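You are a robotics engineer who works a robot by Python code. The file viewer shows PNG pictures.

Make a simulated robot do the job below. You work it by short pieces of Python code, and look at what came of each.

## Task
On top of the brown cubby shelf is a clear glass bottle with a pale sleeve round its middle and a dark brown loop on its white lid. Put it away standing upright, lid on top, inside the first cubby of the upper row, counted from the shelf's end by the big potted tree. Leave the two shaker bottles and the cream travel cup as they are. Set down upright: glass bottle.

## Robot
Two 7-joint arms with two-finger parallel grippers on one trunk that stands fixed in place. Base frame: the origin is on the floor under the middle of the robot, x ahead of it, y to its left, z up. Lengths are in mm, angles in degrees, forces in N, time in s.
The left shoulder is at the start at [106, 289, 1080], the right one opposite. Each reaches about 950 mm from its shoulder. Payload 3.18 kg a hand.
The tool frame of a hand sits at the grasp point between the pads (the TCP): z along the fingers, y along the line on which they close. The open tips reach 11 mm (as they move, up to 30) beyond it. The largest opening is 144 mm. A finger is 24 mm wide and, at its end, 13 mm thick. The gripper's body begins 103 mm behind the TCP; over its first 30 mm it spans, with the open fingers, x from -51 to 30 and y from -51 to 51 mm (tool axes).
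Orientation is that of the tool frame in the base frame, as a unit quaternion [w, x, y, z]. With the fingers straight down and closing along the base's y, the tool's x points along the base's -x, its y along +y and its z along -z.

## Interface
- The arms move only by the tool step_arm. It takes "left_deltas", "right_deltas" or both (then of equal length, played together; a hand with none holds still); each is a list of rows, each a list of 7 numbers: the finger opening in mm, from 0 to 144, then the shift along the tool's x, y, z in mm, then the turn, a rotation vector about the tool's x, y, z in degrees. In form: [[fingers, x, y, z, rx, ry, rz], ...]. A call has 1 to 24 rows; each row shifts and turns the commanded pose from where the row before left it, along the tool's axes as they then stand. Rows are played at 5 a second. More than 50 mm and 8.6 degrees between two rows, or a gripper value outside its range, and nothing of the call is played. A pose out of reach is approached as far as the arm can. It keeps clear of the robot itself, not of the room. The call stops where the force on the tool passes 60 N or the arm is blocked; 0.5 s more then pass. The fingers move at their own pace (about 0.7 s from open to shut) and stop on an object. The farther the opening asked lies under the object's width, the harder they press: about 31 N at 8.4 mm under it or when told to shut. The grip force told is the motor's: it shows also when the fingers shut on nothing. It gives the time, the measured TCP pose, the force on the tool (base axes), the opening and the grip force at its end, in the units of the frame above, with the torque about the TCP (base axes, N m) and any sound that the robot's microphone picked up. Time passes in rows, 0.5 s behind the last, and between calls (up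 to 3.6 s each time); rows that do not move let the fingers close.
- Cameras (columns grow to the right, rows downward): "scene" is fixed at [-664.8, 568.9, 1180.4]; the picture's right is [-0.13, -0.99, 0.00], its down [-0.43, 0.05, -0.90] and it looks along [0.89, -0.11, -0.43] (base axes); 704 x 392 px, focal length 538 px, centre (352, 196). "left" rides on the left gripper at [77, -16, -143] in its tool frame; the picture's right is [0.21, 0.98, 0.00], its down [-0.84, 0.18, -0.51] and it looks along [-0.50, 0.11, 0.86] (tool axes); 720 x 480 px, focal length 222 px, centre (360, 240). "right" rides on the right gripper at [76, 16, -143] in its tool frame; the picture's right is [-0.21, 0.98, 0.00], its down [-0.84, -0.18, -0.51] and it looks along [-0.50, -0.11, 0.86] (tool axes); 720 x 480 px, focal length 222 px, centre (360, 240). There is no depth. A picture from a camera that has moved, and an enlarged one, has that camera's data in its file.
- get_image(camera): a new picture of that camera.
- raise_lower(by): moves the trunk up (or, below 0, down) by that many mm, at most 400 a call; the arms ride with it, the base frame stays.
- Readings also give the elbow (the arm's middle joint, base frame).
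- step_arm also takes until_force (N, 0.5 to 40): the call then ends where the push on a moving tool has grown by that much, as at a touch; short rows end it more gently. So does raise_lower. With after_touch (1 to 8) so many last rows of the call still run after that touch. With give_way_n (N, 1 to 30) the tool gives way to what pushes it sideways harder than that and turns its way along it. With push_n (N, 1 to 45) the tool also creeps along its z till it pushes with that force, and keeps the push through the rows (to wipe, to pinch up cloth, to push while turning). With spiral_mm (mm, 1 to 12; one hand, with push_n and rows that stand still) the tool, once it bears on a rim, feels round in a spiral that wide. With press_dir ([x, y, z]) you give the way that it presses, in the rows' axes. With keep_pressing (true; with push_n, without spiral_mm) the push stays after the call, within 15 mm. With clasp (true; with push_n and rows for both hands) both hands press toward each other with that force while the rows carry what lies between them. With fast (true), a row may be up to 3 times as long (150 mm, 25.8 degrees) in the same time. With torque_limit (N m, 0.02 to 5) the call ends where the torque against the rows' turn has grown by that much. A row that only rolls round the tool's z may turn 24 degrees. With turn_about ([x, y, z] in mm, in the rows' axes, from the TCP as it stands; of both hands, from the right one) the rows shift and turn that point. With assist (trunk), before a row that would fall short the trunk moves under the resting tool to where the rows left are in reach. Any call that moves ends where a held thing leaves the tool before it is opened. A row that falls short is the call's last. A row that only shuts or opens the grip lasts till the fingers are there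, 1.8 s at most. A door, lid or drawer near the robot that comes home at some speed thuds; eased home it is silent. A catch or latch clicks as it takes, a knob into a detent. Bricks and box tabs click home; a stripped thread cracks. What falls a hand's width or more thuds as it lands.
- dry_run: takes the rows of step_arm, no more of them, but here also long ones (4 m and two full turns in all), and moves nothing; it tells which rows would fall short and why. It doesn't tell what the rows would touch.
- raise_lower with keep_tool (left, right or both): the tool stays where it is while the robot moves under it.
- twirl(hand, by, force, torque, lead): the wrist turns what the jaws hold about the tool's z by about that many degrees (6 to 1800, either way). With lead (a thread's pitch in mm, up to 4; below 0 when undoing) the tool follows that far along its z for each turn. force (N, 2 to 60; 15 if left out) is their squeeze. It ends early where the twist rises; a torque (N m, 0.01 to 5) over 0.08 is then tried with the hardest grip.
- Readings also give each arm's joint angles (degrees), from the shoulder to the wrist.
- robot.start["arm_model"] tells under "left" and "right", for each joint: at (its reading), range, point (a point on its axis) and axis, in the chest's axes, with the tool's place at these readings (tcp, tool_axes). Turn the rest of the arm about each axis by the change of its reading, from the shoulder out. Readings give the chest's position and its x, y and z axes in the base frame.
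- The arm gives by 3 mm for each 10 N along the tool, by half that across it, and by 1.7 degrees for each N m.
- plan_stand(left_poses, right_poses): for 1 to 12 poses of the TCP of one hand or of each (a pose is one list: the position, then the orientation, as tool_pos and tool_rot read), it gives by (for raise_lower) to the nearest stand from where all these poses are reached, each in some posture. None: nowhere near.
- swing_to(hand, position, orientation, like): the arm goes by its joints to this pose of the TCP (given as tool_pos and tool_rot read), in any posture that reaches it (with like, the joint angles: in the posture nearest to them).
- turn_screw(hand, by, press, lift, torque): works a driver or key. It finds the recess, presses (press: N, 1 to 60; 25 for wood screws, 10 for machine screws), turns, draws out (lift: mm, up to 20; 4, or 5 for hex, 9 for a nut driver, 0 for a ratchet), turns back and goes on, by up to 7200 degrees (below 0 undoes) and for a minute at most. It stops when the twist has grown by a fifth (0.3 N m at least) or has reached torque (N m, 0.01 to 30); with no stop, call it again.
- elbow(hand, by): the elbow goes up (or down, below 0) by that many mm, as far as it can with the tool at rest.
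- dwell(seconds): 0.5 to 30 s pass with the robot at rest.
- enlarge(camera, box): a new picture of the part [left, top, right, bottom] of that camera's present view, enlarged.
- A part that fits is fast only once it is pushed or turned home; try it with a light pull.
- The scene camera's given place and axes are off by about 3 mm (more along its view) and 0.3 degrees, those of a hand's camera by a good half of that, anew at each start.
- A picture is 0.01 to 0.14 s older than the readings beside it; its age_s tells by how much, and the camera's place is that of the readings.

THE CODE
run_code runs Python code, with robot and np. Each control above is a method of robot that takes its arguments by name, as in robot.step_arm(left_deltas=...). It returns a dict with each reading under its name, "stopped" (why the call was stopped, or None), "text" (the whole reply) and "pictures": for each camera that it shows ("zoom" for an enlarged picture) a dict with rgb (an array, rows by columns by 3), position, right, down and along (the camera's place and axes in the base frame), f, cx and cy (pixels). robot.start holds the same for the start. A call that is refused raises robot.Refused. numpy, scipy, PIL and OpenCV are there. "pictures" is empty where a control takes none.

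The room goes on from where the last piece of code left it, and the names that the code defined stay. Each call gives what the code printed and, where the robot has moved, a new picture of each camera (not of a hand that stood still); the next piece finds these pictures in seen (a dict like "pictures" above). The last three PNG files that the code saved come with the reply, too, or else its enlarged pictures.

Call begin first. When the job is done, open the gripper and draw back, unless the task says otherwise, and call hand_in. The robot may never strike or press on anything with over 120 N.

Request:
begin()

```text
The code runs in /workdir/runs/start0.
t: 0.0
left_tool_pos: [241.9, 695.9, 837.7]
left_tool_rot: [0.0, 0.0, 1.0, 0.0]
left_wrist_force: [0.6, -1.0, 0.1]
left_moment: [0.03, 0.01, 0.02]
left_finger_gap: 143.9
left_gripper_force: 0.0
left_joint angles: [97.7, 17.6, 85.6, 115.2, 51.1, 123.4, 5.0]
left_elbow: [439.9, 428.9, 1038.7]
right_tool_pos: [521.0, 67.8, 846.7]
right_tool_rot: [-0.001, 0.0, 1.0, -0.001]
right_wrist_force: [0.3, -0.2, -0.7]
right_moment: [0.0, -0.01, -0.04]
right_finger_gap: 143.5
right_gripper_force: 0.0
right_joint angles: [108.9, 1.4, -91.0, 88.3, -121.4, 108.3, -127.9]
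right_elbow: [468.9, -264.8, 1103.4]
trunk travel left (down, up): [-165.0, 205.0]
chest position: [87.2, -0.9, 1086.6]
chest axes: [[0.9632, 0.0004, -0.2689], [-0.0004, 1.0, 0.0], [0.2689, 0.0001, 0.9632]]
at 0 s; pictures: scene, right, left
```

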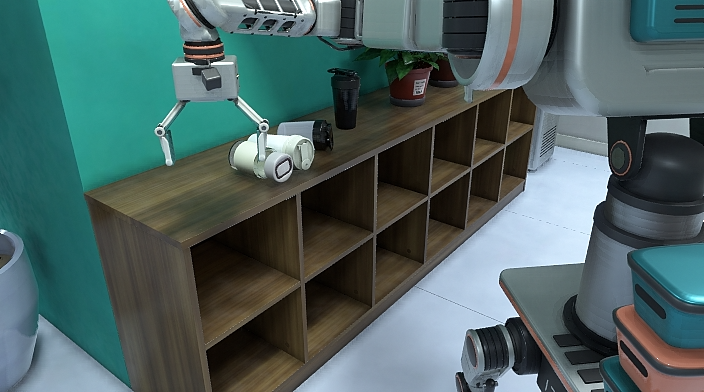

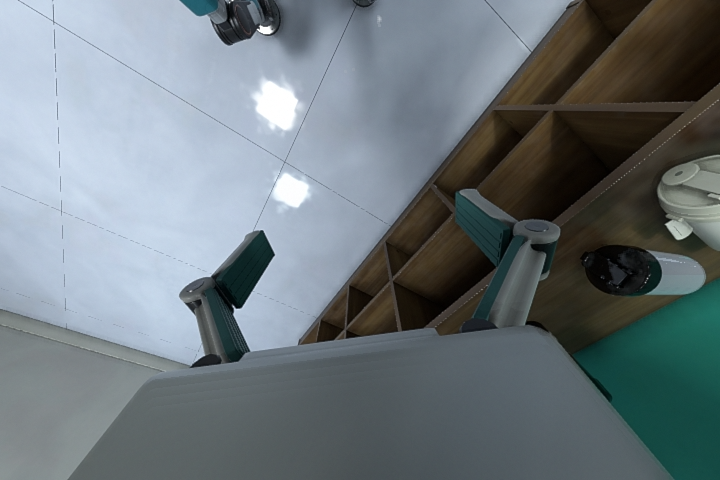

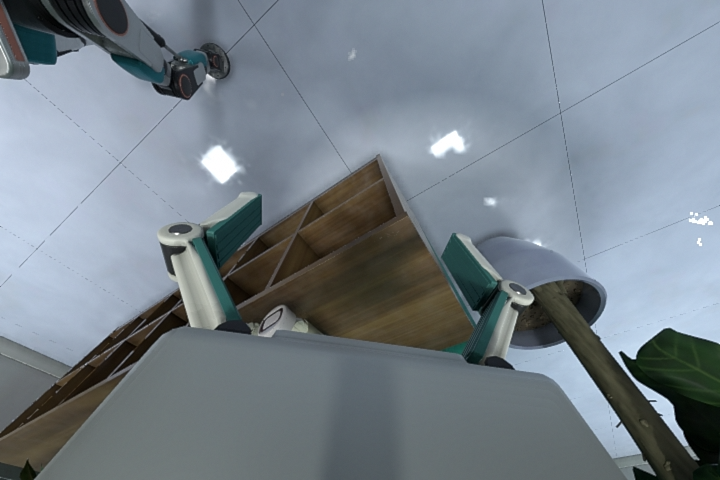

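```python
r=robot.enlarge(camera="scene", box=[200,90,380,210])
print(r['text'])
print(robot.start.keys())
print(robot.start['arm_model'])
for k,v in robot.start['pictures'].items():
    print(k,{a:b for a,b in v.items() if a!='rgb'})
```

```text
3.27 times; it has an f, cx and cy of its own
dict_keys(['stopped', 'text', 't', 'left_tool_pos', 'left_tool_rot', 'left_wrist_force', 'left_moment', 'left_finger_gap', 'left_gripper_force', 'left_joint angles', 'left_elbow', 'right_tool_pos', 'right_tool_rot', 'right_wrist_force', 'right_moment', 'right_finger_gap', 'right_gripper_force', 'right_joint angles', 'right_elbow', 'trunk travel left (down, up)', 'chest position', 'chest axes', 'pictures', 'arm_model'])
{'left': {'at': [97.67, 17.56, 85.6, 115.21, 51.14, 123.38, 4.96], 'range': [[-66.0, 170.0], [-23.0, 147.0], [-147.0, 147.0], [2.0, 144.0], [-164.0, 164.0], [-164.0, 164.0], [-172.0, 172.0]], 'point': [[20.0, 215.6, 0.0], [20.0, 288.6, 0.0], [123.2, 321.5, 13.9], [354.3, 428.1, 47.4], [303.7, 528.0, 49.2], [147.9, 695.1, 44.2], [162.7, 695.1, -8.8]], 'axis': [[0.0, -1.0, 0.0], [-0.1334, 0.0, 0.9911], [-0.9449, -0.3017, -0.1272], [-0.1101, -0.0731, 0.9912], [0.6815, -0.7315, 0.0217], [-0.2068, -0.8627, 0.4615], [-0.269, 0.0, 0.9631]], 'slides': [False, False, False, False, False, False, False], 'tcp': [215.5, 695.1, -197.5], 'tool_axes': [[-0.9631, 0.0001, -0.269], [0.0001, 1.0, 0.0001], [0.269, 0.0, -0.9631]]}, 'right': {'at': [108.86, 1.44, -90.99, 88.34, -121.39, 108.33, -127.86], 'range': [[-66.0, 170.0], [-23.0, 147.0], [-147.0, 147.0], [2.0, 144.0], [-164.0, 164.0], [-164.0, 164.0], [-172.0, 172.0]], 'point': [[20.0, -215.6, 0.0], [20.0, -288.6, 0.0], [123.3, -291.3, 35.3], [365.3, -266.5, 117.4], [400.9, -160.8, 127.6], [413.9, 67.3, 127.9], [428.6, 67.3, 74.9]],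 'axis': [[0.0, -1.0, 0.0], [0.3232, 0.0, -0.9463], [0.946, -0.0251, 0.3231], [-0.3228, 0.0172, 0.9463], [0.0567, 0.9984, 0.0012], [-0.5244, 0.5316, -0.6651], [0.2683, 0.0002, -0.9633]], 'slides': [False, False, False, False, False, False, False], 'tcp': [481.2, 67.4, -113.9], 'tool_axes': [[-0.9633, 0.0001, -0.2683], [0.0, 1.0, 0.0002], [0.2683, 0.0002, -0.9633]]}}
scene {'position': array([-664.8,  568.9, 1180.4]), 'right': array([-0.1268, -0.9919,  0.    ]), 'down': array([-0.4296,  0.0549, -0.9013]), 'along': array([ 0.8941, -0.1143, -0.4331]), 'f': 538.5, 'cx': 352.0, 'cy': 196.0, 'age_s': 0.038}
right {'position': array([442.1,  84.5, 988.7]), 'right': array([2.097e-01, 9.778e-01, 3.000e-04]), 'down': array([ 0.8421, -0.1807,  0.5082]), 'along': array([ 0.497 , -0.1063, -0.8612]), 'f': 222.4, 'cx': 360.0, 'cy': 240.0, 'age_s': 0.017}
left {'position': array([163.8, 677.2, 979.9]), 'right': array([-2.087e-01,  9.780e-01, -7.000e-04]), 'down': array([0.8424, 0.1801, 0.5079]), 'along': array([ 0.4968,  0.1054, -0.8614]), 'f': 222.4, 'cx': 360.0, 'cy': 240.0, 'age_s': 0.022}
at 0 s; pictures: 002_zoom.png
```

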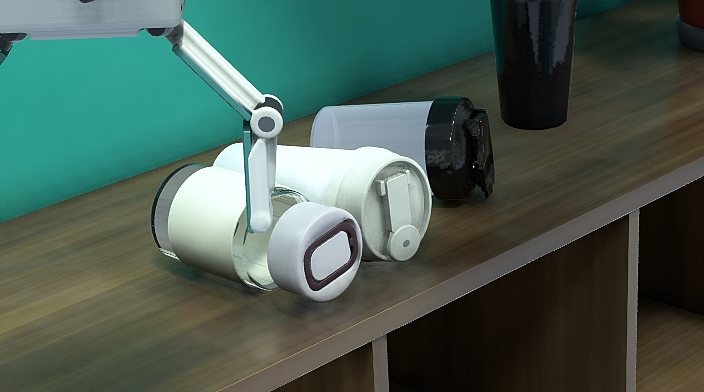

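```python
from scipy.spatial.transform import Rotation as Rot
from PIL import Image, ImageDraw
import cv2
np.set_printoptions(precision=1, suppress=True, linewidth=150)
def ray(p,u,v):
    d=np.array(p['along'])+np.array(p['right'])*(u-p['cx'])/p['f']+np.array(p['down'])*(v-p['cy'])/p['f']
    return np.array(p['position'],float), d/np.linalg.norm(d)
def proj(p,X):
    d=np.array(X,float)-p['position']
    z=d@p['along']
    return np.stack([p['cx']+p['f']*(d@p['right'])/z, p['cy']+p['f']*(d@p['down'])/z],-1)
def tri(*obs):
    A=np.zeros((3,3));b=np.zeros(3)
    for p,u,v in obs:
        o,d=ray(p,u,v);M=np.eye(3)-np.outer(d,d);A+=M;b+=M@o
    X=np.linalg.solve(A,b)
    return X,[float(np.round(np.linalg.norm(proj(p,X)-[u,v]),1)) for p,u,v in obs]
def onz(p,u,v,z):
    o,d=ray(p,u,v);return o+d*(z-o[2])/d[2]
def up(p,box,s,name):
    im=Image.fromarray(p['rgb']).crop(box);im=im.resize((im.width*s,im.height*s),Image.LANCZOS);im.save(name)
P0=robot.start['pictures']
zs=robot.enlarge(camera="scene", box=[60,160,400,392])['pictures']['zoom']
zl=robot.enlarge(camera="left", box=[220,130,520,370])['pictures']['zoom']
for z in (zs,zl): print({a:b for a,b in z.items() if a!='rgb'}, z['rgb'].shape)
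```

```text
{'position': array([-664.8,  568.9, 1180.4]), 'right': array([-0.1, -1. ,  0. ]), 'down': array([-0.4,  0.1, -0.9]), 'along': array([ 0.9, -0.1, -0.4]), 'f': 909.9, 'cx': 558.1, 'cy': 60.8, 'age_s': 0.038} (392, 704, 3)
{'position': array([163.8, 677.2, 979.9]), 'right': array([-0.2,  1. , -0. ]), 'down': array([0.8, 0.2, 0.5]), 'along': array([ 0.5,  0.1, -0.9]), 'f': 444.8, 'cx': 340.0, 'cy': 220.0, 'age_s': 0.022} (480, 720, 3)
at 0 s; pictures: 003_zoom.png, 004_zoom.png
```

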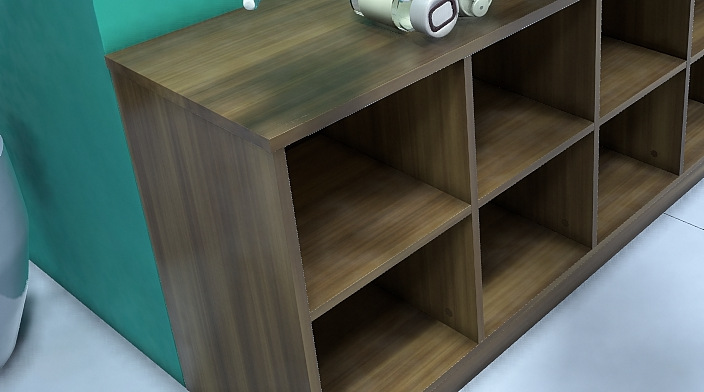

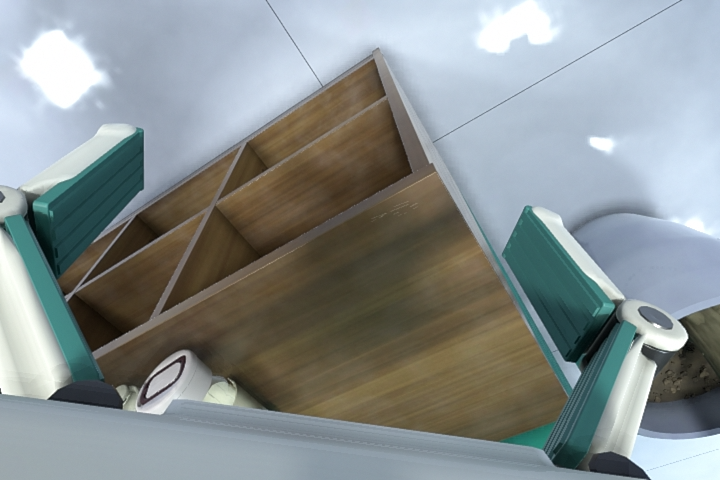

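```python
print('top front corner',tri((zs,271,140),(zl,436,171)))
print('div1 top (under top)',tri((zs,468,57),(zl,156,315)))
print('div1 mid',tri((zs,473,208),(zl,214,205)))
print('left inner top',tri((zs,285,148),(zl,413,172)))
print('left inner mid',tri((zs,311,314),(zl,386,96)))
print('loop',tri((P0['scene'],284,168),(zl,164,382)))
for z in (700,720,740,760): print(z,onz(zs,271,140,z),onz(zs,106,57,z),onz(zs,570,0,z))
```

```text
top front corner (array([300.6, 789.1, 630. ]), [1.0, 1.4])
div1 top (under top) (array([538.8, 548.2, 610.9]), [0.8, 1.2])
div1 mid (array([545.8, 549.5, 343.1]), [0.8, 0.7])
left inner top (array([313.9, 776.4, 609.9]), [0.2, 0.3])
left inner mid (array([314.1, 775. , 352.9]), [0.1, 0.0])
loop (array([569.5, 578.9, 669.7]), [0.4, 0.9])
700 [177.3 760.  700. ] [408.1 992.2 700. ] [522.  400.2 700. ]
720 [142.3 752.  720. ] [363.5 974.6 720. ] [472.6 407.2 720. ]
740 [107.2 744.1 740. ] [318.8 957.  740. ] [423.2 414.2 740. ]
760 [ 72.1 736.1 760. ] [274.1 939.3 760. ] [373.8 421.3 760. ]
at 0 s; pictures: none, as the robot has not moved
```

```python
def q2R(q): return Rot.from_quat([q[1],q[2],q[3],q[0]]).as_matrix()
def R2q(R):
    q=Rot.from_matrix(R).as_quat(); return [float(q[3]),float(q[0]),float(q[1]),float(q[2])]
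last=robot.start
def pose(h='left'): return np.array(last[h+'_tool_pos'],float), q2R(last[h+'_tool_rot'])
def mkR(z,x):
    z=np.array(z,float);z/=np.linalg.norm(z);x=np.array(x,float);x=x-z*(x@z);x/=np.linalg.norm(x)
    return np.stack([x,np.cross(z,x),z],1)
def rows_between(p0,R0,p1,R1,g,smm=40,sdeg=7,n=None):
    rv=Rot.from_matrix(R0.T@R1).as_rotvec()
    if n is None: n=max(1,int(np.ceil(max(np.linalg.norm(p1-p0)/smm,np.degrees(np.linalg.norm(rv))/sdeg))))
    rows=[];R=R0.copy()
    for i in range(n):
        d=R.T@((p1-p0)/n)
        rows.append([float(g)]+[float(a) for a in d]+[float(a) for a in np.degrees(rv/n)])
        R=R@Rot.from_rotvec(rv/n).as_matrix()
    return rows
def show(r,h='left'):
    print('stopped:',r['stopped'],'| pos',r[h+'_tool_pos'],'rot',r[h+'_tool_rot'],'F',r[h+'_wrist_force'],'M',r.get(h+'_moment'),'gap',r[h+'_finger_gap'],'gf',r[h+'_gripper_force'],'\n  J',r[h+'_joint angles'],'elbow',r[h+'_elbow'])
    for l in r['text'].split('\n'):
        if not l.startswith(('left_','right_','t:','chest','trunk travel')): print('  >',l)
def go(p1,R1=None,g=144,h='left',smm=40,sdeg=7,**kw):
    global last
    p0,R0=pose(h)
    if R1 is None:R1=R0
    rows=rows_between(p0,R0,np.array(p1,float),R1,g,smm,sdeg)
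    for i in range(0,len(rows),24):
        last=robot.step_arm(**{h+'_deltas':rows[i:i+24]},**kw)
        if last['stopped']:break
    show(last,h);return last
def dry(wps,g=144,h='left'):
    p0,R0=pose(h);rows=[]
    for p1,R1 in wps:
        rows+=rows_between(p0,R0,np.array(p1,float),R1,g,n=1);p0,R0=np.array(p1,float),R1
    r=robot.dry_run(**{h+'_deltas':rows});print(r['text']);return r
Z=np.array([0,0,1.])
nn=np.array([0.711,0.703,0]);nn/=np.linalg.norm(nn); ss=np.array([nn[1],-nn[0],0])
C0=np.array([300.6,789.1,0])
def S(s,n,z): return C0+ss*s+nn*n+Z*z
def toS(X): d=np.array(X)-C0; return np.array([d@ss,d@nn,d[2]])
print(toS([569.5,578.9,669.7]))
Rd=mkR(-Z,-nn)
dry([(S(330,90,840),Rd)])
```

```text
[338.5  43.4 669.7]
every row is in reach
at 0 s; pictures: scene
```

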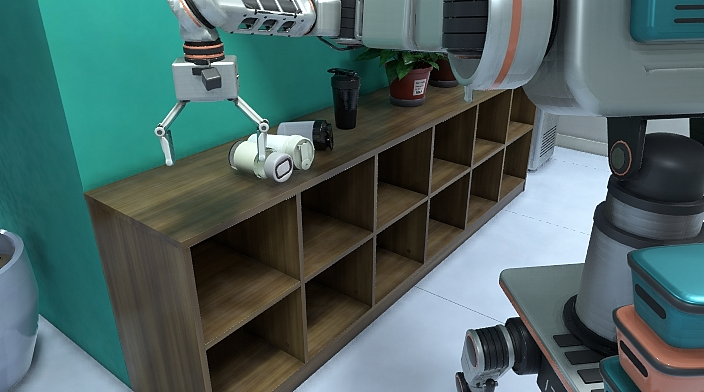

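```python
r=go(S(330,130,840),Rd)
```

```text
stopped: None | pos [622.2, 643.6, 839.4] rot [-0.003, -0.382, 0.924, 0.001] F [0.1, -0.4, 0.0] M [0.02, -0.04, -0.02] gap 143.9 gf 0.1 
  J [88.9, 9.0, 60.0, 63.1, 65.4, 141.8, 107.4] elbow [448.5, 371.9, 995.0]
  > left joints allow a turn about the tool's z of: [330.0, -70.0]
at 3 s; pictures: scene, left
```

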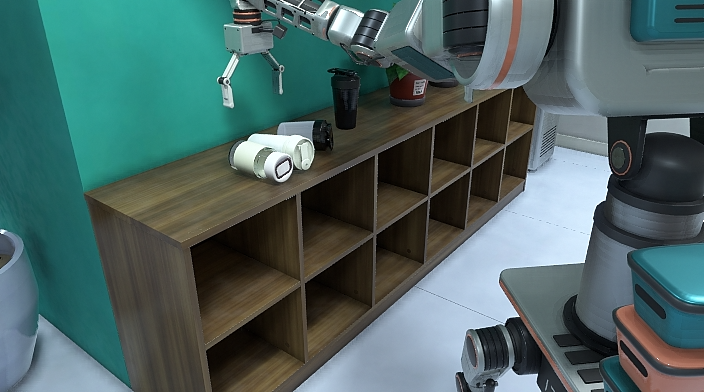

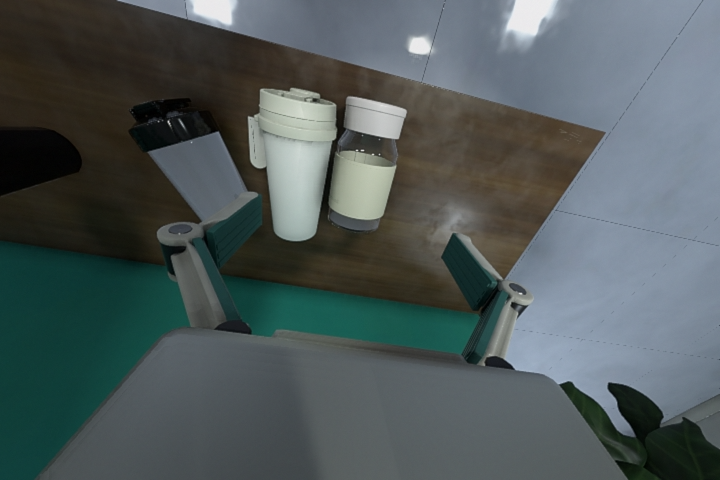

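```python
A=seen['left']
zA=robot.enlarge(camera="left", box=[230,70,470,250])['pictures']['zoom']
zS=robot.enlarge(camera="scene", box=[215,115,345,195])['pictures']['zoom']
def ortho(p,z,s0,s1,n0,n1,k=3,name='o.png',grid=20):
    # image: columns = s decreasing to right, rows = n increasing down
    sv=np.arange(s1,s0,-1/k); nv=np.arange(n0,n1,1/k)
    Sg,Ng=np.meshgrid(sv,nv)
    X=C0+Sg[...,None]*ss+Ng[...,None]*nn+Z*z
    uv=proj(p,X).astype(np.float32)
    im=Image.fromarray(cv2.remap(p['rgb'],uv[...,0],uv[...,1],cv2.INTER_CUBIC))
    d=ImageDraw.Draw(im)
    for s in range(int(np.ceil(s0/grid)*grid),s1,grid):
        x=(s1-s)*k; d.line([x,0,x,8],fill=(255,0,0)); d.text((x+2,8),str(s),fill=(255,255,0))
        for n in range(int(np.ceil(n0/grid)*grid),n1,grid):
            y=(n-n0)*k; d.ellipse([x-1,y-1,x+1,y+1],fill=(255,0,0))
    for n in range(int(np.ceil(n0/grid)*grid),n1,grid):
        y=(n-n0)*k; d.text((2,y),str(n),fill=(255,255,0))
    im.save(name)
ortho(zA,670,240,500,0,280,name='o.png')
Image.fromarray(zA['rgb']).save('zA.png');Image.fromarray(zS['rgb']).save('zS.png')
```

```text
at 3 s; pictures: o.png, zA.png, zS.png
```

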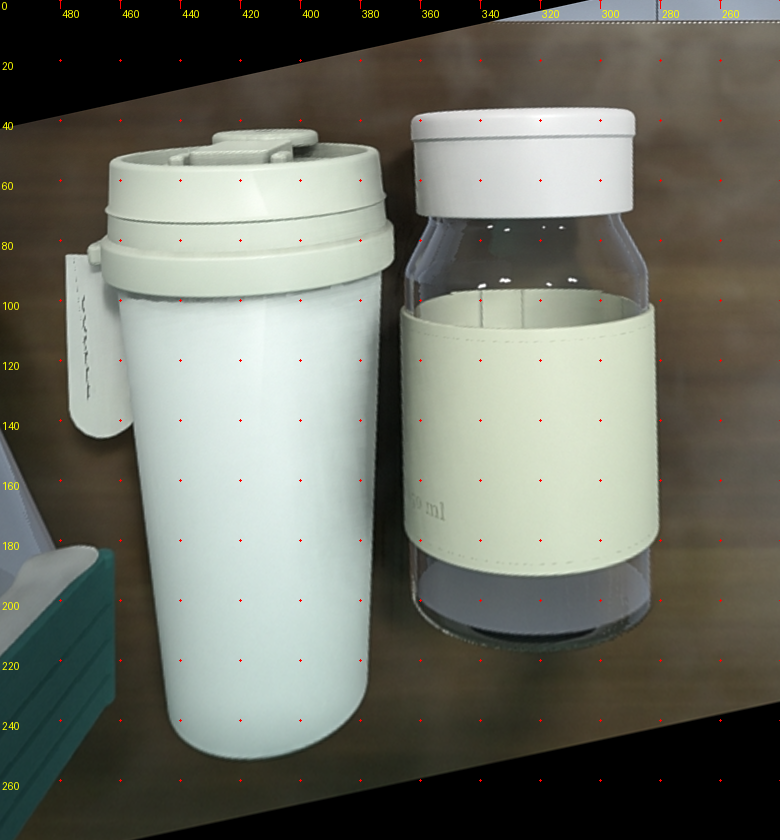

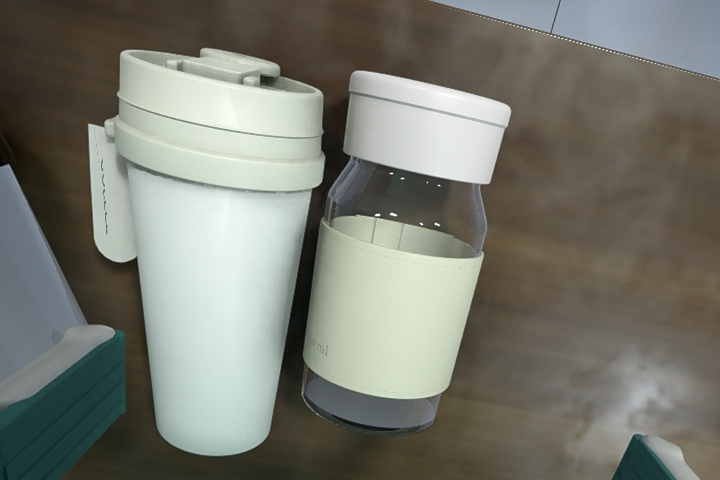

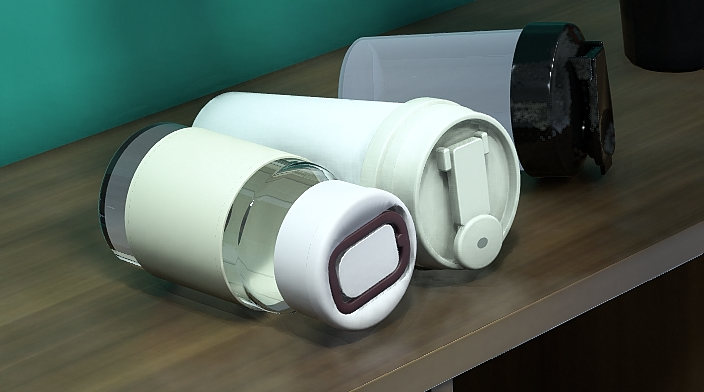

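```python
Rp=mkR(nn,Z)
def PQ(p,R): return [float(a) for a in p]+R2q(R)
for poses in ([PQ(S(175,110,437),Rp)],[PQ(S(175,110,437),Rp),PQ(S(175,-80,470),Rp)],[PQ(S(175,110,437),Rp),PQ(S(175,-80,470),Rp),PQ(S(280,130,670),Rd)]):
    print(robot.plan_stand(left_poses=poses)['text'])
r=go(S(354,170,790),Rd,g=104)
B=r['pictures']['left']
```

```text
by: -100.0
by: -100.0
by: -100.0
stopped: None | pos [671.4, 655.3, 790.5] rot [-0.001, -0.378, 0.926, -0.002] F [-0.3, 0.4, 0.3] M [-0.01, 0.02, 0.03] gap 103.9 gf 0.1 
  J [88.0, 17.2, 54.8, 41.5, 87.0, 127.0, 130.5] elbow [434.7, 419.6, 998.5]
  > left joints allow a turn about the tool's z of: [300.0, -40.0]
Traceback (most recent call last):
  File "code7", line 7, in <module>
    B=r['pictures']['left']
      ~~~~~~~~~~~~~^^^^^^^^
KeyError: 'left'
at 4 s; pictures: scene, left
```

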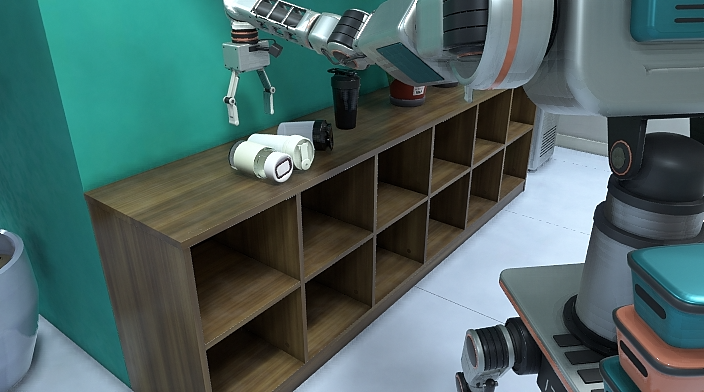

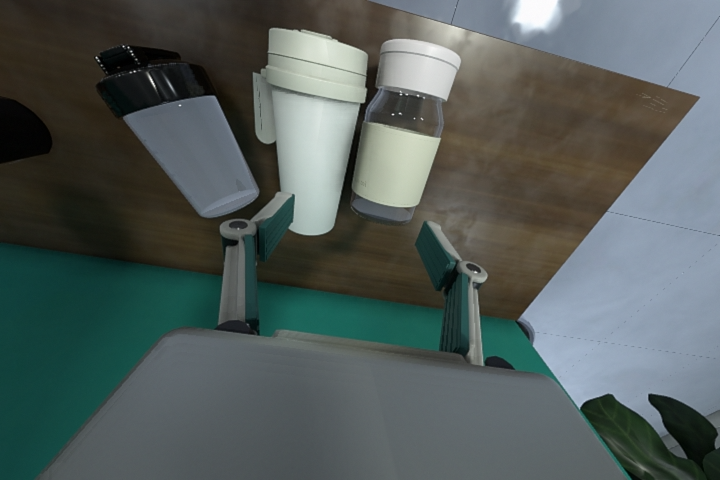

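```python
B=seen['left'];BS=seen['scene']
zB=robot.enlarge(camera="left", box=[230,15,500,275])['pictures']['zoom']
zF=robot.enlarge(camera="scene", box=[205,60,305,135])['pictures']['zoom']
print(toS(B['position']))
ortho(zB,671,240,500,0,280,name='o.png')
Image.fromarray(zB['rgb']).save('zA.png');Image.fromarray(zF['rgb']).save('zS.png')
```

```text
[371.   94.3 933.6]
at 4 s; pictures: o.png, zA.png, zS.png
```

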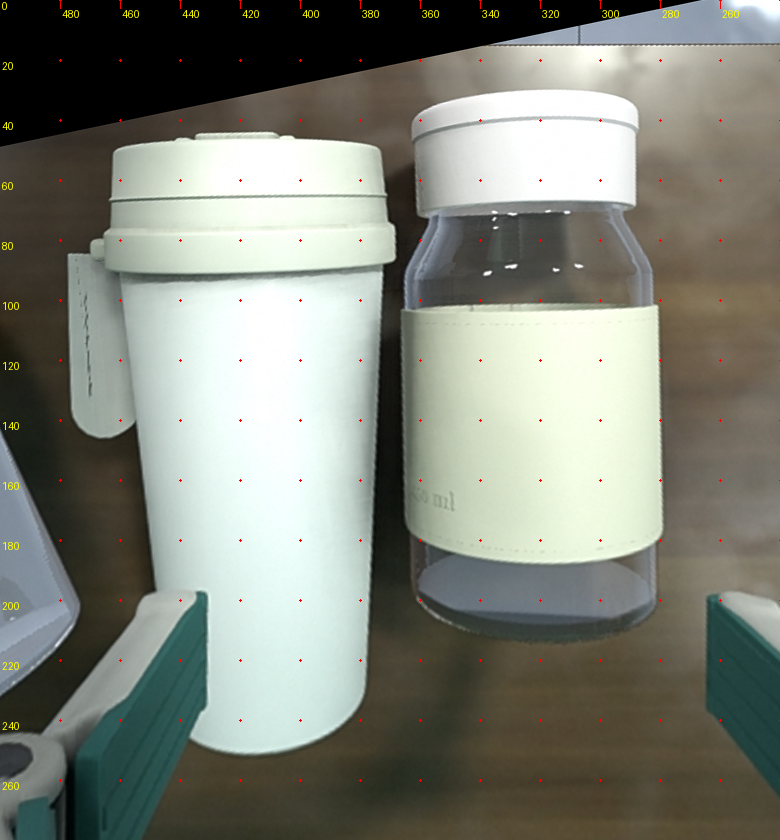

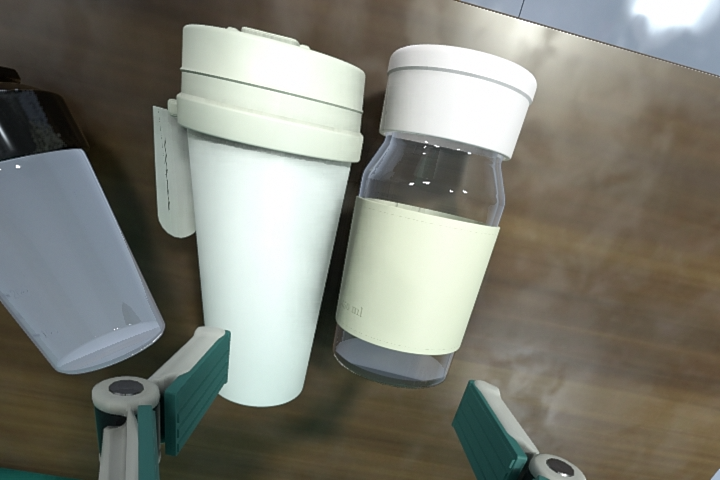

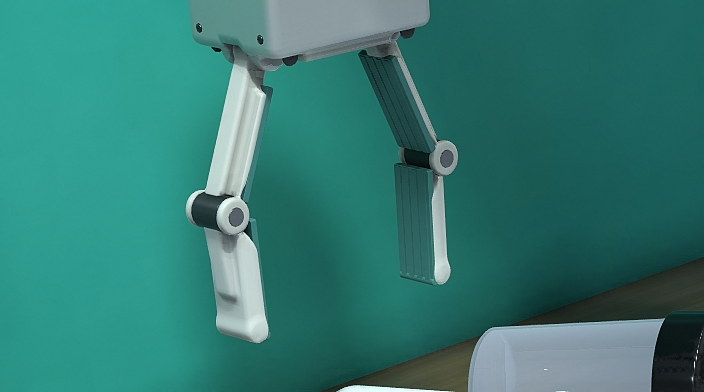

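```python
p,R=pose()
for (u,v,y) in [(230,331,-52),(227,381,-52),(470,381,52),(453,423,52)]:
    o,d=ray(zB,u,v);o=R.T@(o-p);d=R.T@d
    print('tip corner tool frame',o+d*(y-o[1])/d[1], 'by x',[o+d*(x-o[0])/d[0] for x in (12,-12)])
from scipy.optimize import least_squares
def fitcyl(obs,x0,cone=False):
    def res(x):
        a=S(x[0],100,x[1]);b=S(x[2],180,x[3]);ax=(b-a)/np.linalg.norm(b-a);out=[]
        for p,u,v in obs:
            o,d=ray(p,u,v);c=np.cross(d,ax);c/=np.linalg.norm(c)
            r=x[4]
            if cone:
                M=np.stack([ax,-d,c],1);t=np.linalg.solve(M,o-a)[0];r=x[4]+x[5]*t/80
            out.append(abs((o-a)@c)-r)
        return out
    f=least_squares(res,x0);return f.x,f.fun
obs=[(zB,356,198),(zB,335,320),(zB,500,228),(zB,461,346),(zA,321,220),(zA,303,355),(zA,484,254),(zA,450,385),(zS,195,127),(zS,280,153),(zS,150,274),(zS,243,305)]
print(fitcyl(obs,[323,672,322,672,42]))
obs=[(zB,351,165),(zB,304,388),(zB,188,135),(zB,203,320),(zA,312,192),(zA,270,432),(zA,127,165),(zA,157,430),(zS,225,93),(zS,390,102)]
print(fitcyl(obs,[415,672,412,668,42,-5],True))
print('front edge', [toS(onz(B,u,v,630)) for u,v in [(699,97),(370,0)]], 'back corner',toS(onz(B,520,320,630)))
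print('corner', tri((B,699,97),(A,606,132),(zs,271,140),(zl,436,171)))
```

```text
tip corner tool frame [ 12.  -52.   17.8] by x [array([ 12. , -52. ,  17.7]), array([-12. , -65.6,  78.1])]
tip corner tool frame [-11.3 -52.   18.5] by x [array([ 12. , -42.3, -24.7]), array([-12. , -52.3,  19.9])]
tip corner tool frame [10.  52.  20.4] by x [array([12. , 50. , 15.5]), array([-12. ,  74.8,  75.1])]
tip corner tool frame [-12.3  52.   20.6] by x [array([ 12. ,  33.3, -24.4]), array([-12. ,  51.8,  20.1])]
(array([324.9, 673.9, 323. , 674.2,  40.9]), array([ 0.4,  0.7,  0.2,  0.4,  0.1,  0.5,  0.4,  0.8, -0.7, -1.2, -0.6, -1. ]))
(array([413.7, 675.7, 412.4, 666.9,  41.2,  -4.4]), array([-0. ,  0.5, -0.3,  0.3,  0. , -0.4,  0.2, -0.2, -0. , -0. ]))
front edge [array([ -7. ,   1.5, 630. ]), array([380.7,   1.8, 630. ])] back corner [-15.7 382.8 630. ]
corner (array([299.2, 790.6, 632.9]), [2.9, 2.3, 3.3, 1.5])
at 4 s; pictures: none, as the robot has not moved
```

```python
AM=robot.start['arm_model']['left']
def fk(q,chest=None,allpts=False):
    if chest is None: chest=(np.array(last['chest position']),np.array(last['chest axes']).T)
    R=np.eye(3);t=np.zeros(3);pts=[]
    for i in range(7):
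        a=np.array(AM['axis'][i]);a=a/np.linalg.norm(a);pt=np.array(AM['point'][i])
        pts.append(R@pt+t)
        Ri=Rot.from_rotvec(a*np.radians(q[i]-AM['at'][i])).as_matrix()
        t=t+R@(pt-Ri@pt);R=R@Ri
    p=R@np.array(AM['tcp'])+t;Rt=R@np.array(AM['tool_axes']).T
    c,Rc=chest
    if allpts: return [c+Rc@x for x in pts]+[c+Rc@p]
    return c+Rc@p,Rc@Rt
print(fk(last['left_joint angles']),pose())
print(last['chest position'],last['chest axes'],last['trunk travel left (down, up)'])
print(np.array([toS(x) for x in fk(last['left_joint angles'],allpts=True)]))
ax=nn-0.019*ss;ax/=np.linalg.norm(ax)
lat=np.cross(ax,Z)
phi=np.radians(30)
zt=np.sin(phi)*lat-np.cos(phi)*Z
Rt=mkR(zt,-ax);Rv=mkR(-Z,-ax)
cb=S(324,135,673.5)
pg=cb-zt*(21.5-2)
dry([(pg-zt*70,Rt),(pg,Rt),(pg-ss*50+Z*8,Rt),(S(265,135,700),Rv),(S(265,122,673),Rv),(S(265,122,800),Rv)])
```

```text
(array([672.4, 655.9, 791.2]), array([[-0.7, -0.7, -0. ],
       [-0.7,  0.7, -0. ],
       [ 0. , -0. , -1. ]])) (array([671.4, 655.3, 790.5]), array([[-0.7, -0.7, -0. ],
       [-0.7,  0.7, -0. ],
       [ 0. , -0. , -1. ]]))
[86.9, 0.0, 1086.7] [[0.9637, 0.0, -0.267], [0.0, 1.0, 0.0001], [0.267, -0.0001, 0.9637]] [-165.0, 205.0]
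[[ 271.1 -541.5 1081.4]
 [ 219.2 -490.2 1081.4]
 [ 266.2 -396.7 1050. ]
 [ 357.2 -162.8  996.4]
 [ 372.4  -51.8  997.1]
 [ 355.8  171.6 1042.2]
 [ 355.9  171.4  987.1]
 [ 356.1  170.8  791.2]]
every row is in reach
at 4 s; pictures: scene
```

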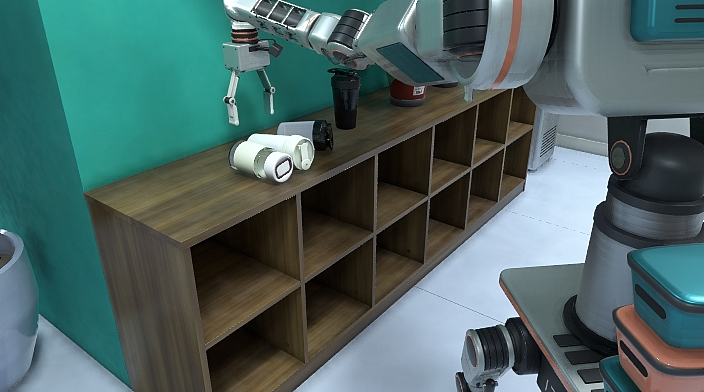

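```python
r=go(pg-zt*110,Rt,g=94)
last=robot.raise_lower(by=-130,keep_tool='left');show(last);show(last,'right')
print(last['chest position'],last['chest axes'],last['trunk travel left (down, up)'])
```

```text
stopped: None | pos [580.0, 700.7, 786.3] rot [0.106, -0.374, 0.89, -0.238] F [-0.7, 1.2, -0.2] M [-0.01, 0.01, 0.0] gap 94.1 gf 0.0 
  J [87.2, 22.8, 81.4, 62.0, 80.0, 146.2, 90.8] elbow [419.3, 459.0, 983.0]
  > left joints allow a turn about the tool's z of: [300.0, -80.0]
stopped: None | pos [579.8, 701.1, 785.9] rot [0.105, -0.374, 0.89, -0.237] F [0.1, 0.6, -1.0] M [-0.03, 0.02, 0.03] gap 94.1 gf 0.1 
  J [140.9, 21.5, 86.8, 77.8, 37.0, 154.6, 65.0] elbow [512.0, 452.4, 986.5]
stopped: None | pos [520.3, 67.1, 718.0] rot [-0.003, 0.0, 1.0, -0.001] F [0.6, 0.4, -0.3] M [0.0, 0.02, -0.02] gap 143.6 gf 0.1 
  J [145.1, 1.4, -96.7, 102.5, -109.1, 97.4, -110.0] elbow [546.0, -267.5, 1016.5]
[173.1, 0.7, 955.9] [[0.7287, 0.0, -0.6848], [0.0, 1.0, -0.0001], [0.6848, 0.0, 0.7287]] [-35.0, 335.0]
at 8 s; pictures: scene, right, left
```

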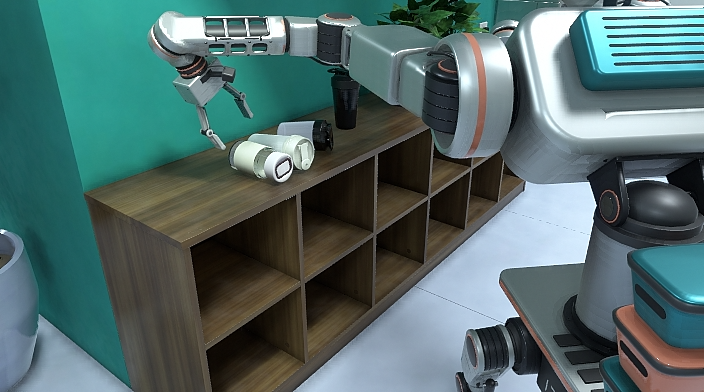

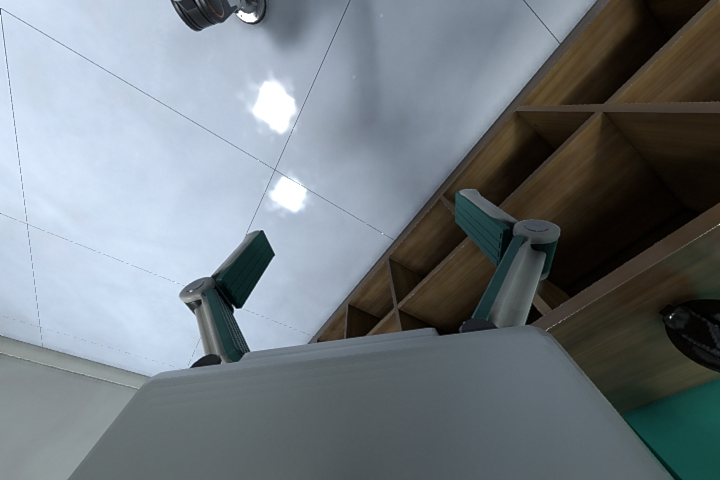

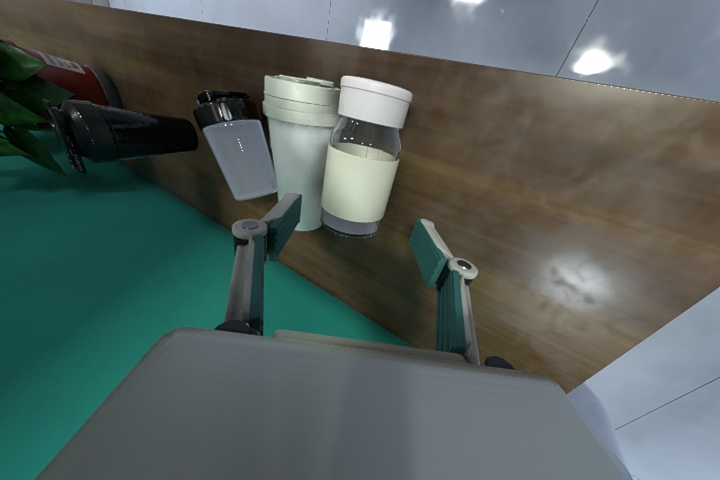

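```python
Cc=seen['left']
lo=np.array([r_[0] for r_ in AM['range']]);hi=np.array([r_[1] for r_ in AM['range']])
def ik(p,R,q0,w=0.02):
    q0=np.array(q0,float)
    def res(q):
        pp,RR=fk(q);return np.r_[pp-p,np.degrees(Rot.from_matrix(RR@R.T).as_rotvec())*4,w*(q-q0)]
    f=least_squares(res,np.clip(q0,lo+3.1,hi-3.1),bounds=(lo+3,hi-3));return f.x,np.linalg.norm(f.fun[:6])
def roll(R,deg): return R@Rot.from_rotvec([0,0,np.radians(deg)]).as_matrix()
def Rpitch(deg): 
    a=np.radians(deg);return mkR(np.cos(a)*nn-np.sin(a)*Z,np.sin(a)*nn+np.cos(a)*Z)
wps=[(pg,Rt),(pg-ss*50+Z*8,Rt),(S(265,135,700),Rv),(S(265,122,673),Rv),(S(240,100,790),Rv),(S(180,0,790),roll(Rv,90)),(S(150,-80,780),Rpitch(90)),(S(150,-120,680),Rpitch(45)),(S(160,-110,520),Rpitch(10)),(S(170,-90,460),Rpitch(0)),(S(170,110,455),Rpitch(0)),(S(170,110,430),Rpitch(0))]
q=last['left_joint angles']
for p_,R_ in wps:
    q,e=ik(p_,R_,q);pts=fk(q,allpts=True);print(toS(p_),q,round(e,1),'elbow',toS(pts[3]),'wrist',toS(pts[5]))
dry(wps,g=94)
zC=robot.enlarge(camera="left", box=[250,60,470,280])['pictures']['zoom']
```

```text
[314.3 134.8 690.4] [124.2  14.5  86.9  81.4  52.8 156.9  68.2] 0.0 elbow [ 428.9 -104.1  889.6] wrist [188.8 132.3 907.7]
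[264.3 134.8 698.4] [127.2  20.6  89.   78.7  49.2 155.2  65. ] 0.0 elbow [394.5 -87.8 907.8] wrist [138.8 132.3 915.7]
[265. 135. 700.] [112.   11.2  65.2  82.8  53.8 151.2  79.3] 0.0 elbow [ 439.5 -126.   827. ] wrist [265.  134.9 951. ]
[265. 122. 673.] [107.8   9.5  65.8  86.2  56.9 151.   79.2] 0.0 elbow [ 442.  -138.1  801.8] wrist [265.  121.9 924. ]
[240. 100. 790.] [127.5   8.9  68.6  89.4  37.4 146.6  70.8] 0.0 elbow [ 464.7 -119.8  917.9] wrist [ 240.    99.9 1041. ]
[180.   0. 790.] [147.2   3.5  83.9 110.   39.8 109.6 -13.8] 0.0 elbow [ 484.3 -145.5 1032.4] wrist [ 179.9    0.  1041. ]
[150. -80. 780.] [167.    3.1  92.8 124.1  40.   80.8 -99.5] 0.0 elbow [ 452.1 -181.7 1142. ] wrist [ 150.   -79.9 1031. ]
[ 150. -120.  680.] [ 167.    32.5  103.5  141.    88.8   96.5 -169. ] 72.4 elbow [ 291.4 -101.5 1097.6] wrist [  76.8 -228.2  870.1]
[ 160. -110.  520.] [  87.9    0.3  144.   124.2  161.   151.4 -163.3] 57.2 elbow [ 429.  -248.2  665.8] wrist [ 105.6 -329.6  614.1]
[170. -90. 460.] [  83.6    3.1  144.   109.   161.   151.6 -169. ] 94.2 elbow [ 400.7 -251.8  649.7] wrist [  83.8 -304.6  546.3]
[170. 110. 455.] [ 101.3   19.1  144.    90.7  161.   118.2 -166.5] 72.5 elbow [ 371.2 -141.3  742. ] wrist [ 107.7 -129.3  531.5]
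[170. 110. 430.] [  98.8   19.3  144.    87.2  161.   116.2 -165.2] 83.0 elbow [ 363.5 -147.2  730.4] wrist [ 101.3 -126.5  518.9]
left hand would fall short: row 8, 9, 10, 11, 12 (row 8: joint 4 at its end (1 is at the shoulder); short by 59.0 mm and 24.0 degrees; another posture of the arm reaches the last pose; with assist the robot looks for a place from which the rows are in reach)
at 8 s; pictures: scene, 024_zoom.png
```

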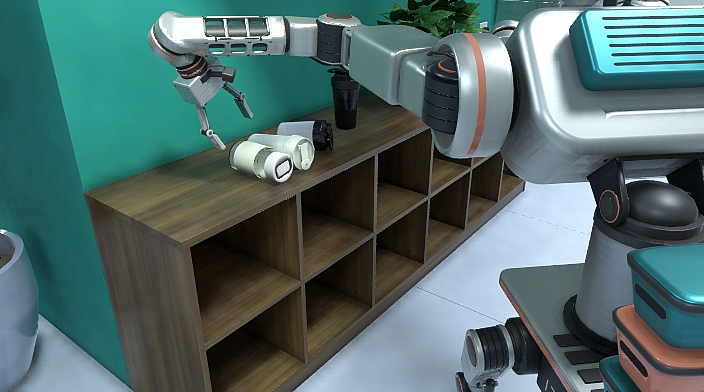

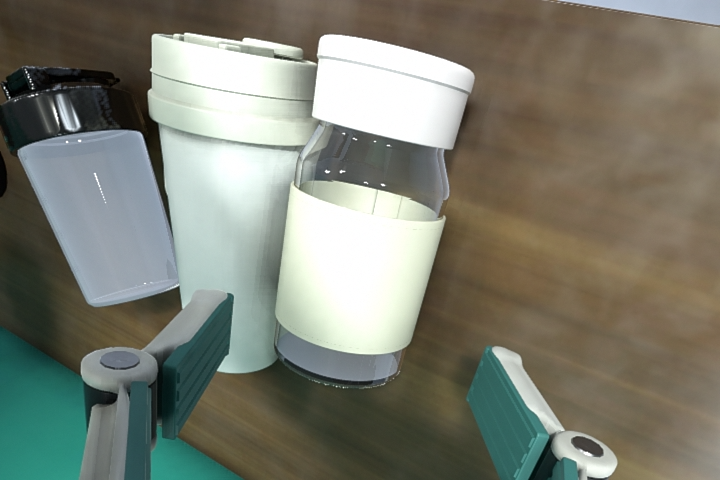

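```python
obs=[(zB,356,198),(zB,335,320),(zB,500,228),(zB,461,346),(zA,321,220),(zA,303,355),(zA,484,254),(zA,450,385),(zC,291,184),(zC,275,315),(zC,446,218),(zC,412,340)]
print(fitcyl(obs,[323,672,322,672,42]))
rng=np.random.default_rng(0)
def sols(p,R,N=40):
    out=[]
    for i in range(N):
        q,e=ik(p,R,rng.uniform(lo,hi),w=0.003)
        if e<0.5 and all(np.abs(q-o).max()>20 for o in out): out.append(q)
    return sorted(out,key=lambda q:(q[5]>0,q[2]))
for nm,p_,R_ in [('place up',S(170,110,432),Rpitch(0)),('place camdown',S(170,110,432),roll(Rpitch(0),180)),('pre',S(170,-80,455),Rpitch(0)),('pick',S(265,122,673),Rv)]:
    print(nm)
    for q in sols(p_,R_):
        pts=fk(q,allpts=True);print('  ',q,'elbow',toS(pts[3]))
```

```text
(array([325. , 673.7, 323. , 674.3,  41.3]), array([-0. ,  0.3, -0.2, -0. , -0.3,  0.1,  0.1,  0.3, -0. , -0.1, -0.2,  0. ]))
place up
   [  67.    62.9 -104.2   74.1   -2.4 -110.1   21.2] elbow [ 105.3 -163.2  762.6]
   [ 37.9  60.8 -58.9  74.1 -27.  -95.2   4.2] elbow [  57.7 -219.2  740.6]
   [ 20.7  49.5 -23.5  74.1 -52.3 -76.7 -10.1] elbow [  37.5 -290.9  703.9]
   [ 18.2  24.6  14.3  74.1 -97.8 -44.2 -19.3] elbow [  85.3 -399.1  632.3]
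   [  28.3    6.1   41.5   74.1 -161.   -26.     9.5] elbow [ 184.7 -439.7  588.5]
   [ 83.4   2.3 131.2  74.1  89.2 -87.4  77.2] elbow [ 402.2 -249.6  651.7]
   [  80.9   59.7 -126.8   74.1  113.5  116.3  133.5] elbow [ 139.3 -141.   768.2]
   [ 43.6  62.2 -68.1  74.1  97.7  98.8 127.2] elbow [  65.9 -205.8  746.5]
   [ 26.2  55.2 -37.1  74.1  89.4  85.1 126.3] elbow [  41.9 -258.9  721.2]
   [ 16.8  36.5  -1.9  74.1  73.4  59.4 130.1] elbow [  50.4 -353.1  665.8]
   [ 26.6   8.2  38.   74.1  15.6  27.1 169. ] elbow [ 170.4 -437.9  592.5]
   [  32.     2.5   48.5   74.1  -14.7   25.8 -169. ] elbow [ 212.8 -440.1  582.5]
   [  47.5   -6.1   74.3   74.1  -72.4   39.2 -139. ] elbow [ 307.3 -412.2  578.7]
   [  61.1   -7.3   95.1   74.1 -100.3   55.8 -137.6] elbow [ 363.9 -364.9  593.9]
   [  89.8    9.4  144.    74.1 -158.3   98.8 -164.2] elbow [ 390.7 -205.6  679.1]
place camdown
   [  74.2   61.6 -115.6   74.1    4.2 -113.3 -154. ] elbow [ 121.3 -151.7  765.7]
   [ 20.1  48.4 -21.4  74.1 -54.2 -75.2 169. ] elbow [  37.6 -296.5  700.6]
   [  20.9   17.4   24.    74.1 -115.9  -35.7  165. ] elbow [ 116.8 -420.4  613.5]
   [  48.1   -6.2   75.1   74.1  126.9  -39.8 -118.3] elbow [ 309.8 -410.6  579. ]
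   [  76.4   -2.6  119.1   74.1   95.5  -76.6 -103.3] elbow [ 399.6 -291.3  628.4]
   [  89.8    9.4  144.    74.1   82.2  -98.8 -103.7] elbow [ 390.6 -205.7  679. ]
   [ 52.6  63.2 -82.1  74.1 101.  103.5 -51.9] elbow [  79.8 -187.9  753.7]
   [ 23.9  53.2 -31.9  74.1  87.6  82.1 -53.6] elbow [  39.6 -270.5  715. ]
   [ 16.9  31.4   5.1  74.1  68.1  52.9 -47.3] elbow [  62.7 -374.   651.2]
   [ 21.7  15.9  26.1  74.   42.1  34.  -30.6] elbow [ 124.5 -424.1  609.8]
   [28.9  5.5 42.7 74.1  2.3 25.9 -1.2] elbow [ 189.5 -439.9  587.3]
   [ 32.7   1.8  49.9  74.1 -18.5  26.1  13.6] elbow [ 218.1 -439.6  581.6]
   [ 50.2  -6.7  78.4  74.1 -78.6  42.3  42.2] elbow [ 319.9 -404.3  580.5]
   [  72.5   -4.5  112.8   74.1 -120.4   71.    36.8] elbow [ 393.8 -312.2  617.7]
pre
   [  52.8   62.6 -103.2   97.6   26.1 -161.    49.3] elbow [  74.  -196.2  749.2]
   [  22.1   60.7  -62.1   97.6  -13.3 -132.2   16.3] elbow [  18.4 -260.1  748.1]
   [ -6.3  24.8  -0.2  97.6 -78.7 -72.  -19.5] elbow [   5.  -488.5  703.8]
   [   6.4  -12.6   38.3   97.6 -157.8  -32.4    9.5] elbow [ 181.6 -613.4  639.6]
   [  75.2  -17.1  134.9   97.6  111.5 -101.    95.1] elbow [ 455.8 -372.   629.8]
   [  52.8   62.6 -103.2   97.6   63.1  161.    86.3] elbow [  74.  -196.3  749.2]
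   [ -2.1  43.5 -20.8  97.6  68.   98.  110.4] elbow [ -17.8 -384.2  730.4]
   [  0.2  -2.9  26.5  97.6  32.1  39.4 149.9] elbow [ 119.  -596.9  656.6]
   [  13.9  -20.    50.2   97.6  -24.3   32.7 -163.4] elbow [ 240.3 -612.8  626.9]
   [  71.8  -20.   129.8   97.6 -124.7   95.  -144.1] elbow [ 454.1 -396.7  625.1]
pick
   [ 137.3   86.9  -97.2   86.3  123.6 -105.1   78.3] elbow [  54.4 -141.2  941.9]
   [ 113.7   86.8  -72.2   86.3  123.1 -107.1   79.2] elbow [  54.2 -141.5  934.5]
   [ 12.4 131.9 -20.8  86.3 161.  -56.2  38.2] elbow [ 180.1 -132.6 1128.7]
   [  61.8   78.4   -9.1   86.3  120.7 -122.7   86.4] elbow [  61.3 -143.2  878. ]
   [ -18.4   93.6   56.8   86.3  124.2 -102.9   77.2] elbow [  55.  -140.9  950.5]
   [ 113.4    7.4   71.8   86.2  -14.9 -138.6   11.9] elbow [ 460.2 -136.9  830. ]
   [ 122.     5.3   80.9   86.2  -35.3 -123.1   -1.3] elbow [ 478.8 -134.9  876.8]
   [ 158.2   12.   119.5   86.3 -101.4  -70.9  -17.9] elbow [ 431.  -129.4 1076.3]
   [ 150.1   86.7 -110.7   86.3 -121.5  104.1 -167.6] elbow [  54.6 -141.1  946. ]
   [ 113.9   86.8  -72.3   86.3 -125.1  107.1 -169. ] elbow [  54.2 -141.5  934.5]
   [  21.   110.6   -2.9   86.3  -89.6   78.5 -161.4] elbow [  87.3 -137.1 1047.4]
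   [  15.5   98.7   16.2   86.3 -109.8   94.4 -163.9] elbow [  60.5 -139.7  984.4]
   [104.4  11.2  62.2  86.2  53.  161.   72.7] elbow [ 428.4 -138.9  785.5]
   [ -41.3   93.1   81.3   86.3 -122.6  105.1 -168. ] elbow [  54.4 -141.2  942.3]
   [135.7   4.9  95.5  86.2  55.5 101.9 103.2] elbow [ 484.9 -132.3  954.6]
at 8 s; pictures: none, as the robot has not moved
```

```python
cb=S(324.1,135,674)
pg=cb-zt*(21.5-2)
r=go(pg-zt*45,Rt,g=94,smm=15)
r=go(pg-zt*20,Rt,g=94,smm=6,until_force=4)
p,R=pose();print('bottle centre in tool',R.T@(cb-p))
z1=robot.enlarge(camera="left", box=[200,40,520,320])['pictures']['zoom']
z2=robot.enlarge(camera="scene", box=[195,105,325,195])['pictures']['zoom']
```

```text
stopped: None | pos [601.1, 677.0, 728.6] rot [0.1, -0.375, 0.89, -0.24] F [0.0, 0.5, 0.0] M [-0.03, 0.0, -0.03] gap 94.1 gf 0.1 
  J [137.1, 17.5, 92.6, 80.5, 48.6, 143.2, 74.7] elbow [524.6, 429.9, 960.7]
  > left joints allow a turn about the tool's z of: [270.0, -110.0]
stopped: None | pos [610.1, 666.2, 708.5] rot [0.1, -0.375, 0.89, -0.24] F [1.6, 0.0, 0.6] M [0.02, -0.02, -0.02] gap 94.1 gf 0.0 
  J [133.8, 15.7, 92.8, 81.4, 52.3, 143.1, 75.4] elbow [530.8, 418.3, 943.8]
  > left joints allow a turn about the tool's z of: [280.0, -110.0]
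bottle centre in tool [-1.1  0.8 39.4]
at 11 s; pictures: scene, left, 028_zoom.png, 029_zoom.png
```

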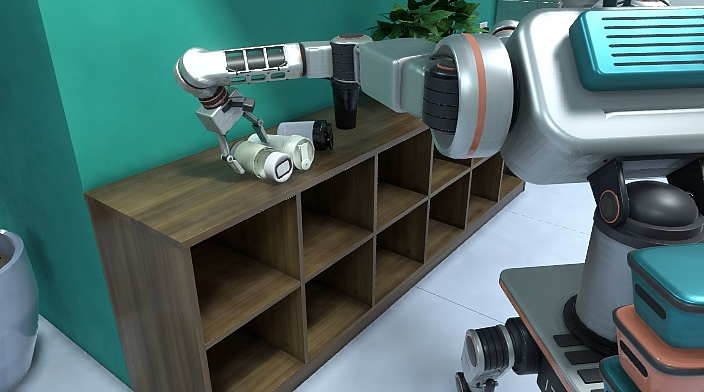

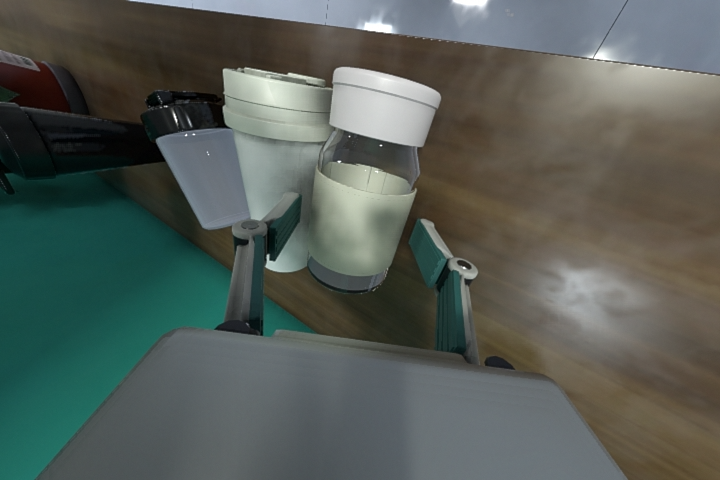

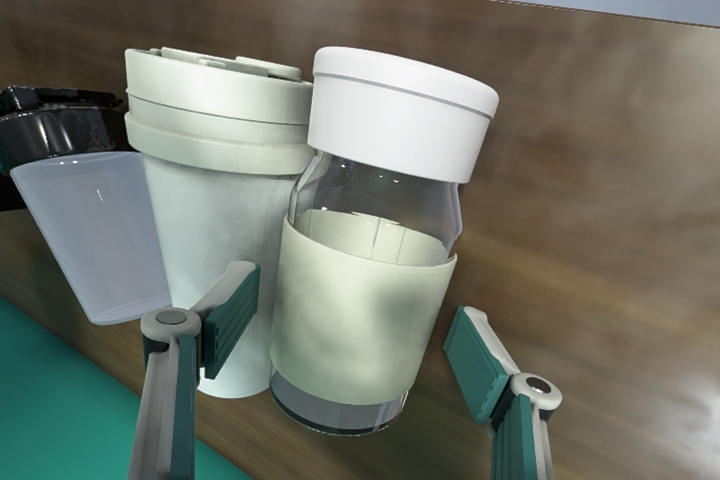

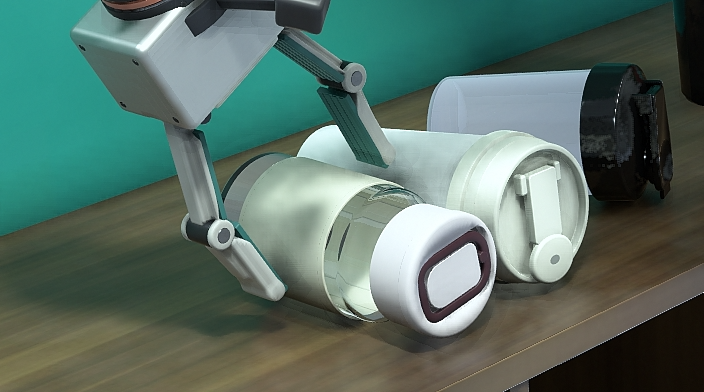

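```python
r=go(pg,Rt,g=94,smm=3,until_force=3)
if not r['stopped']:
    last=robot.step_arm(left_deltas=[[g,0,0,0,0,0,0] for g in (90,86,82,78,74,70,70,70)]);show(last)
z2=robot.enlarge(camera="scene", box=[195,105,325,195])['pictures']['zoom']
```

```text
stopped: None | pos [616.9, 661.1, 690.7] rot [0.102, -0.375, 0.891, -0.236] F [-1.5, 0.2, 0.3] M [0.0, -0.01, -0.02] gap 94.1 gf 0.1 
  J [131.5, 14.5, 93.3, 81.8, 56.2, 141.3, 77.2] elbow [530.8, 410.2, 927.9]
  > left joints allow a turn about the tool's z of: [280.0, -110.0]
stopped: None | pos [617.3, 660.8, 691.0] rot [0.103, -0.375, 0.89, -0.238] F [1.1, -0.5, -0.4] M [0.0, 0.0, -0.04] gap 80.7 gf 30.3 
  J [131.6, 14.5, 93.4, 81.9, 56.2, 141.4, 77.2] elbow [530.8, 410.2, 927.9]
  > left joints allow a turn about the tool's z of: [280.0, -110.0]
at 16 s; pictures: scene, left, 033_zoom.png
```

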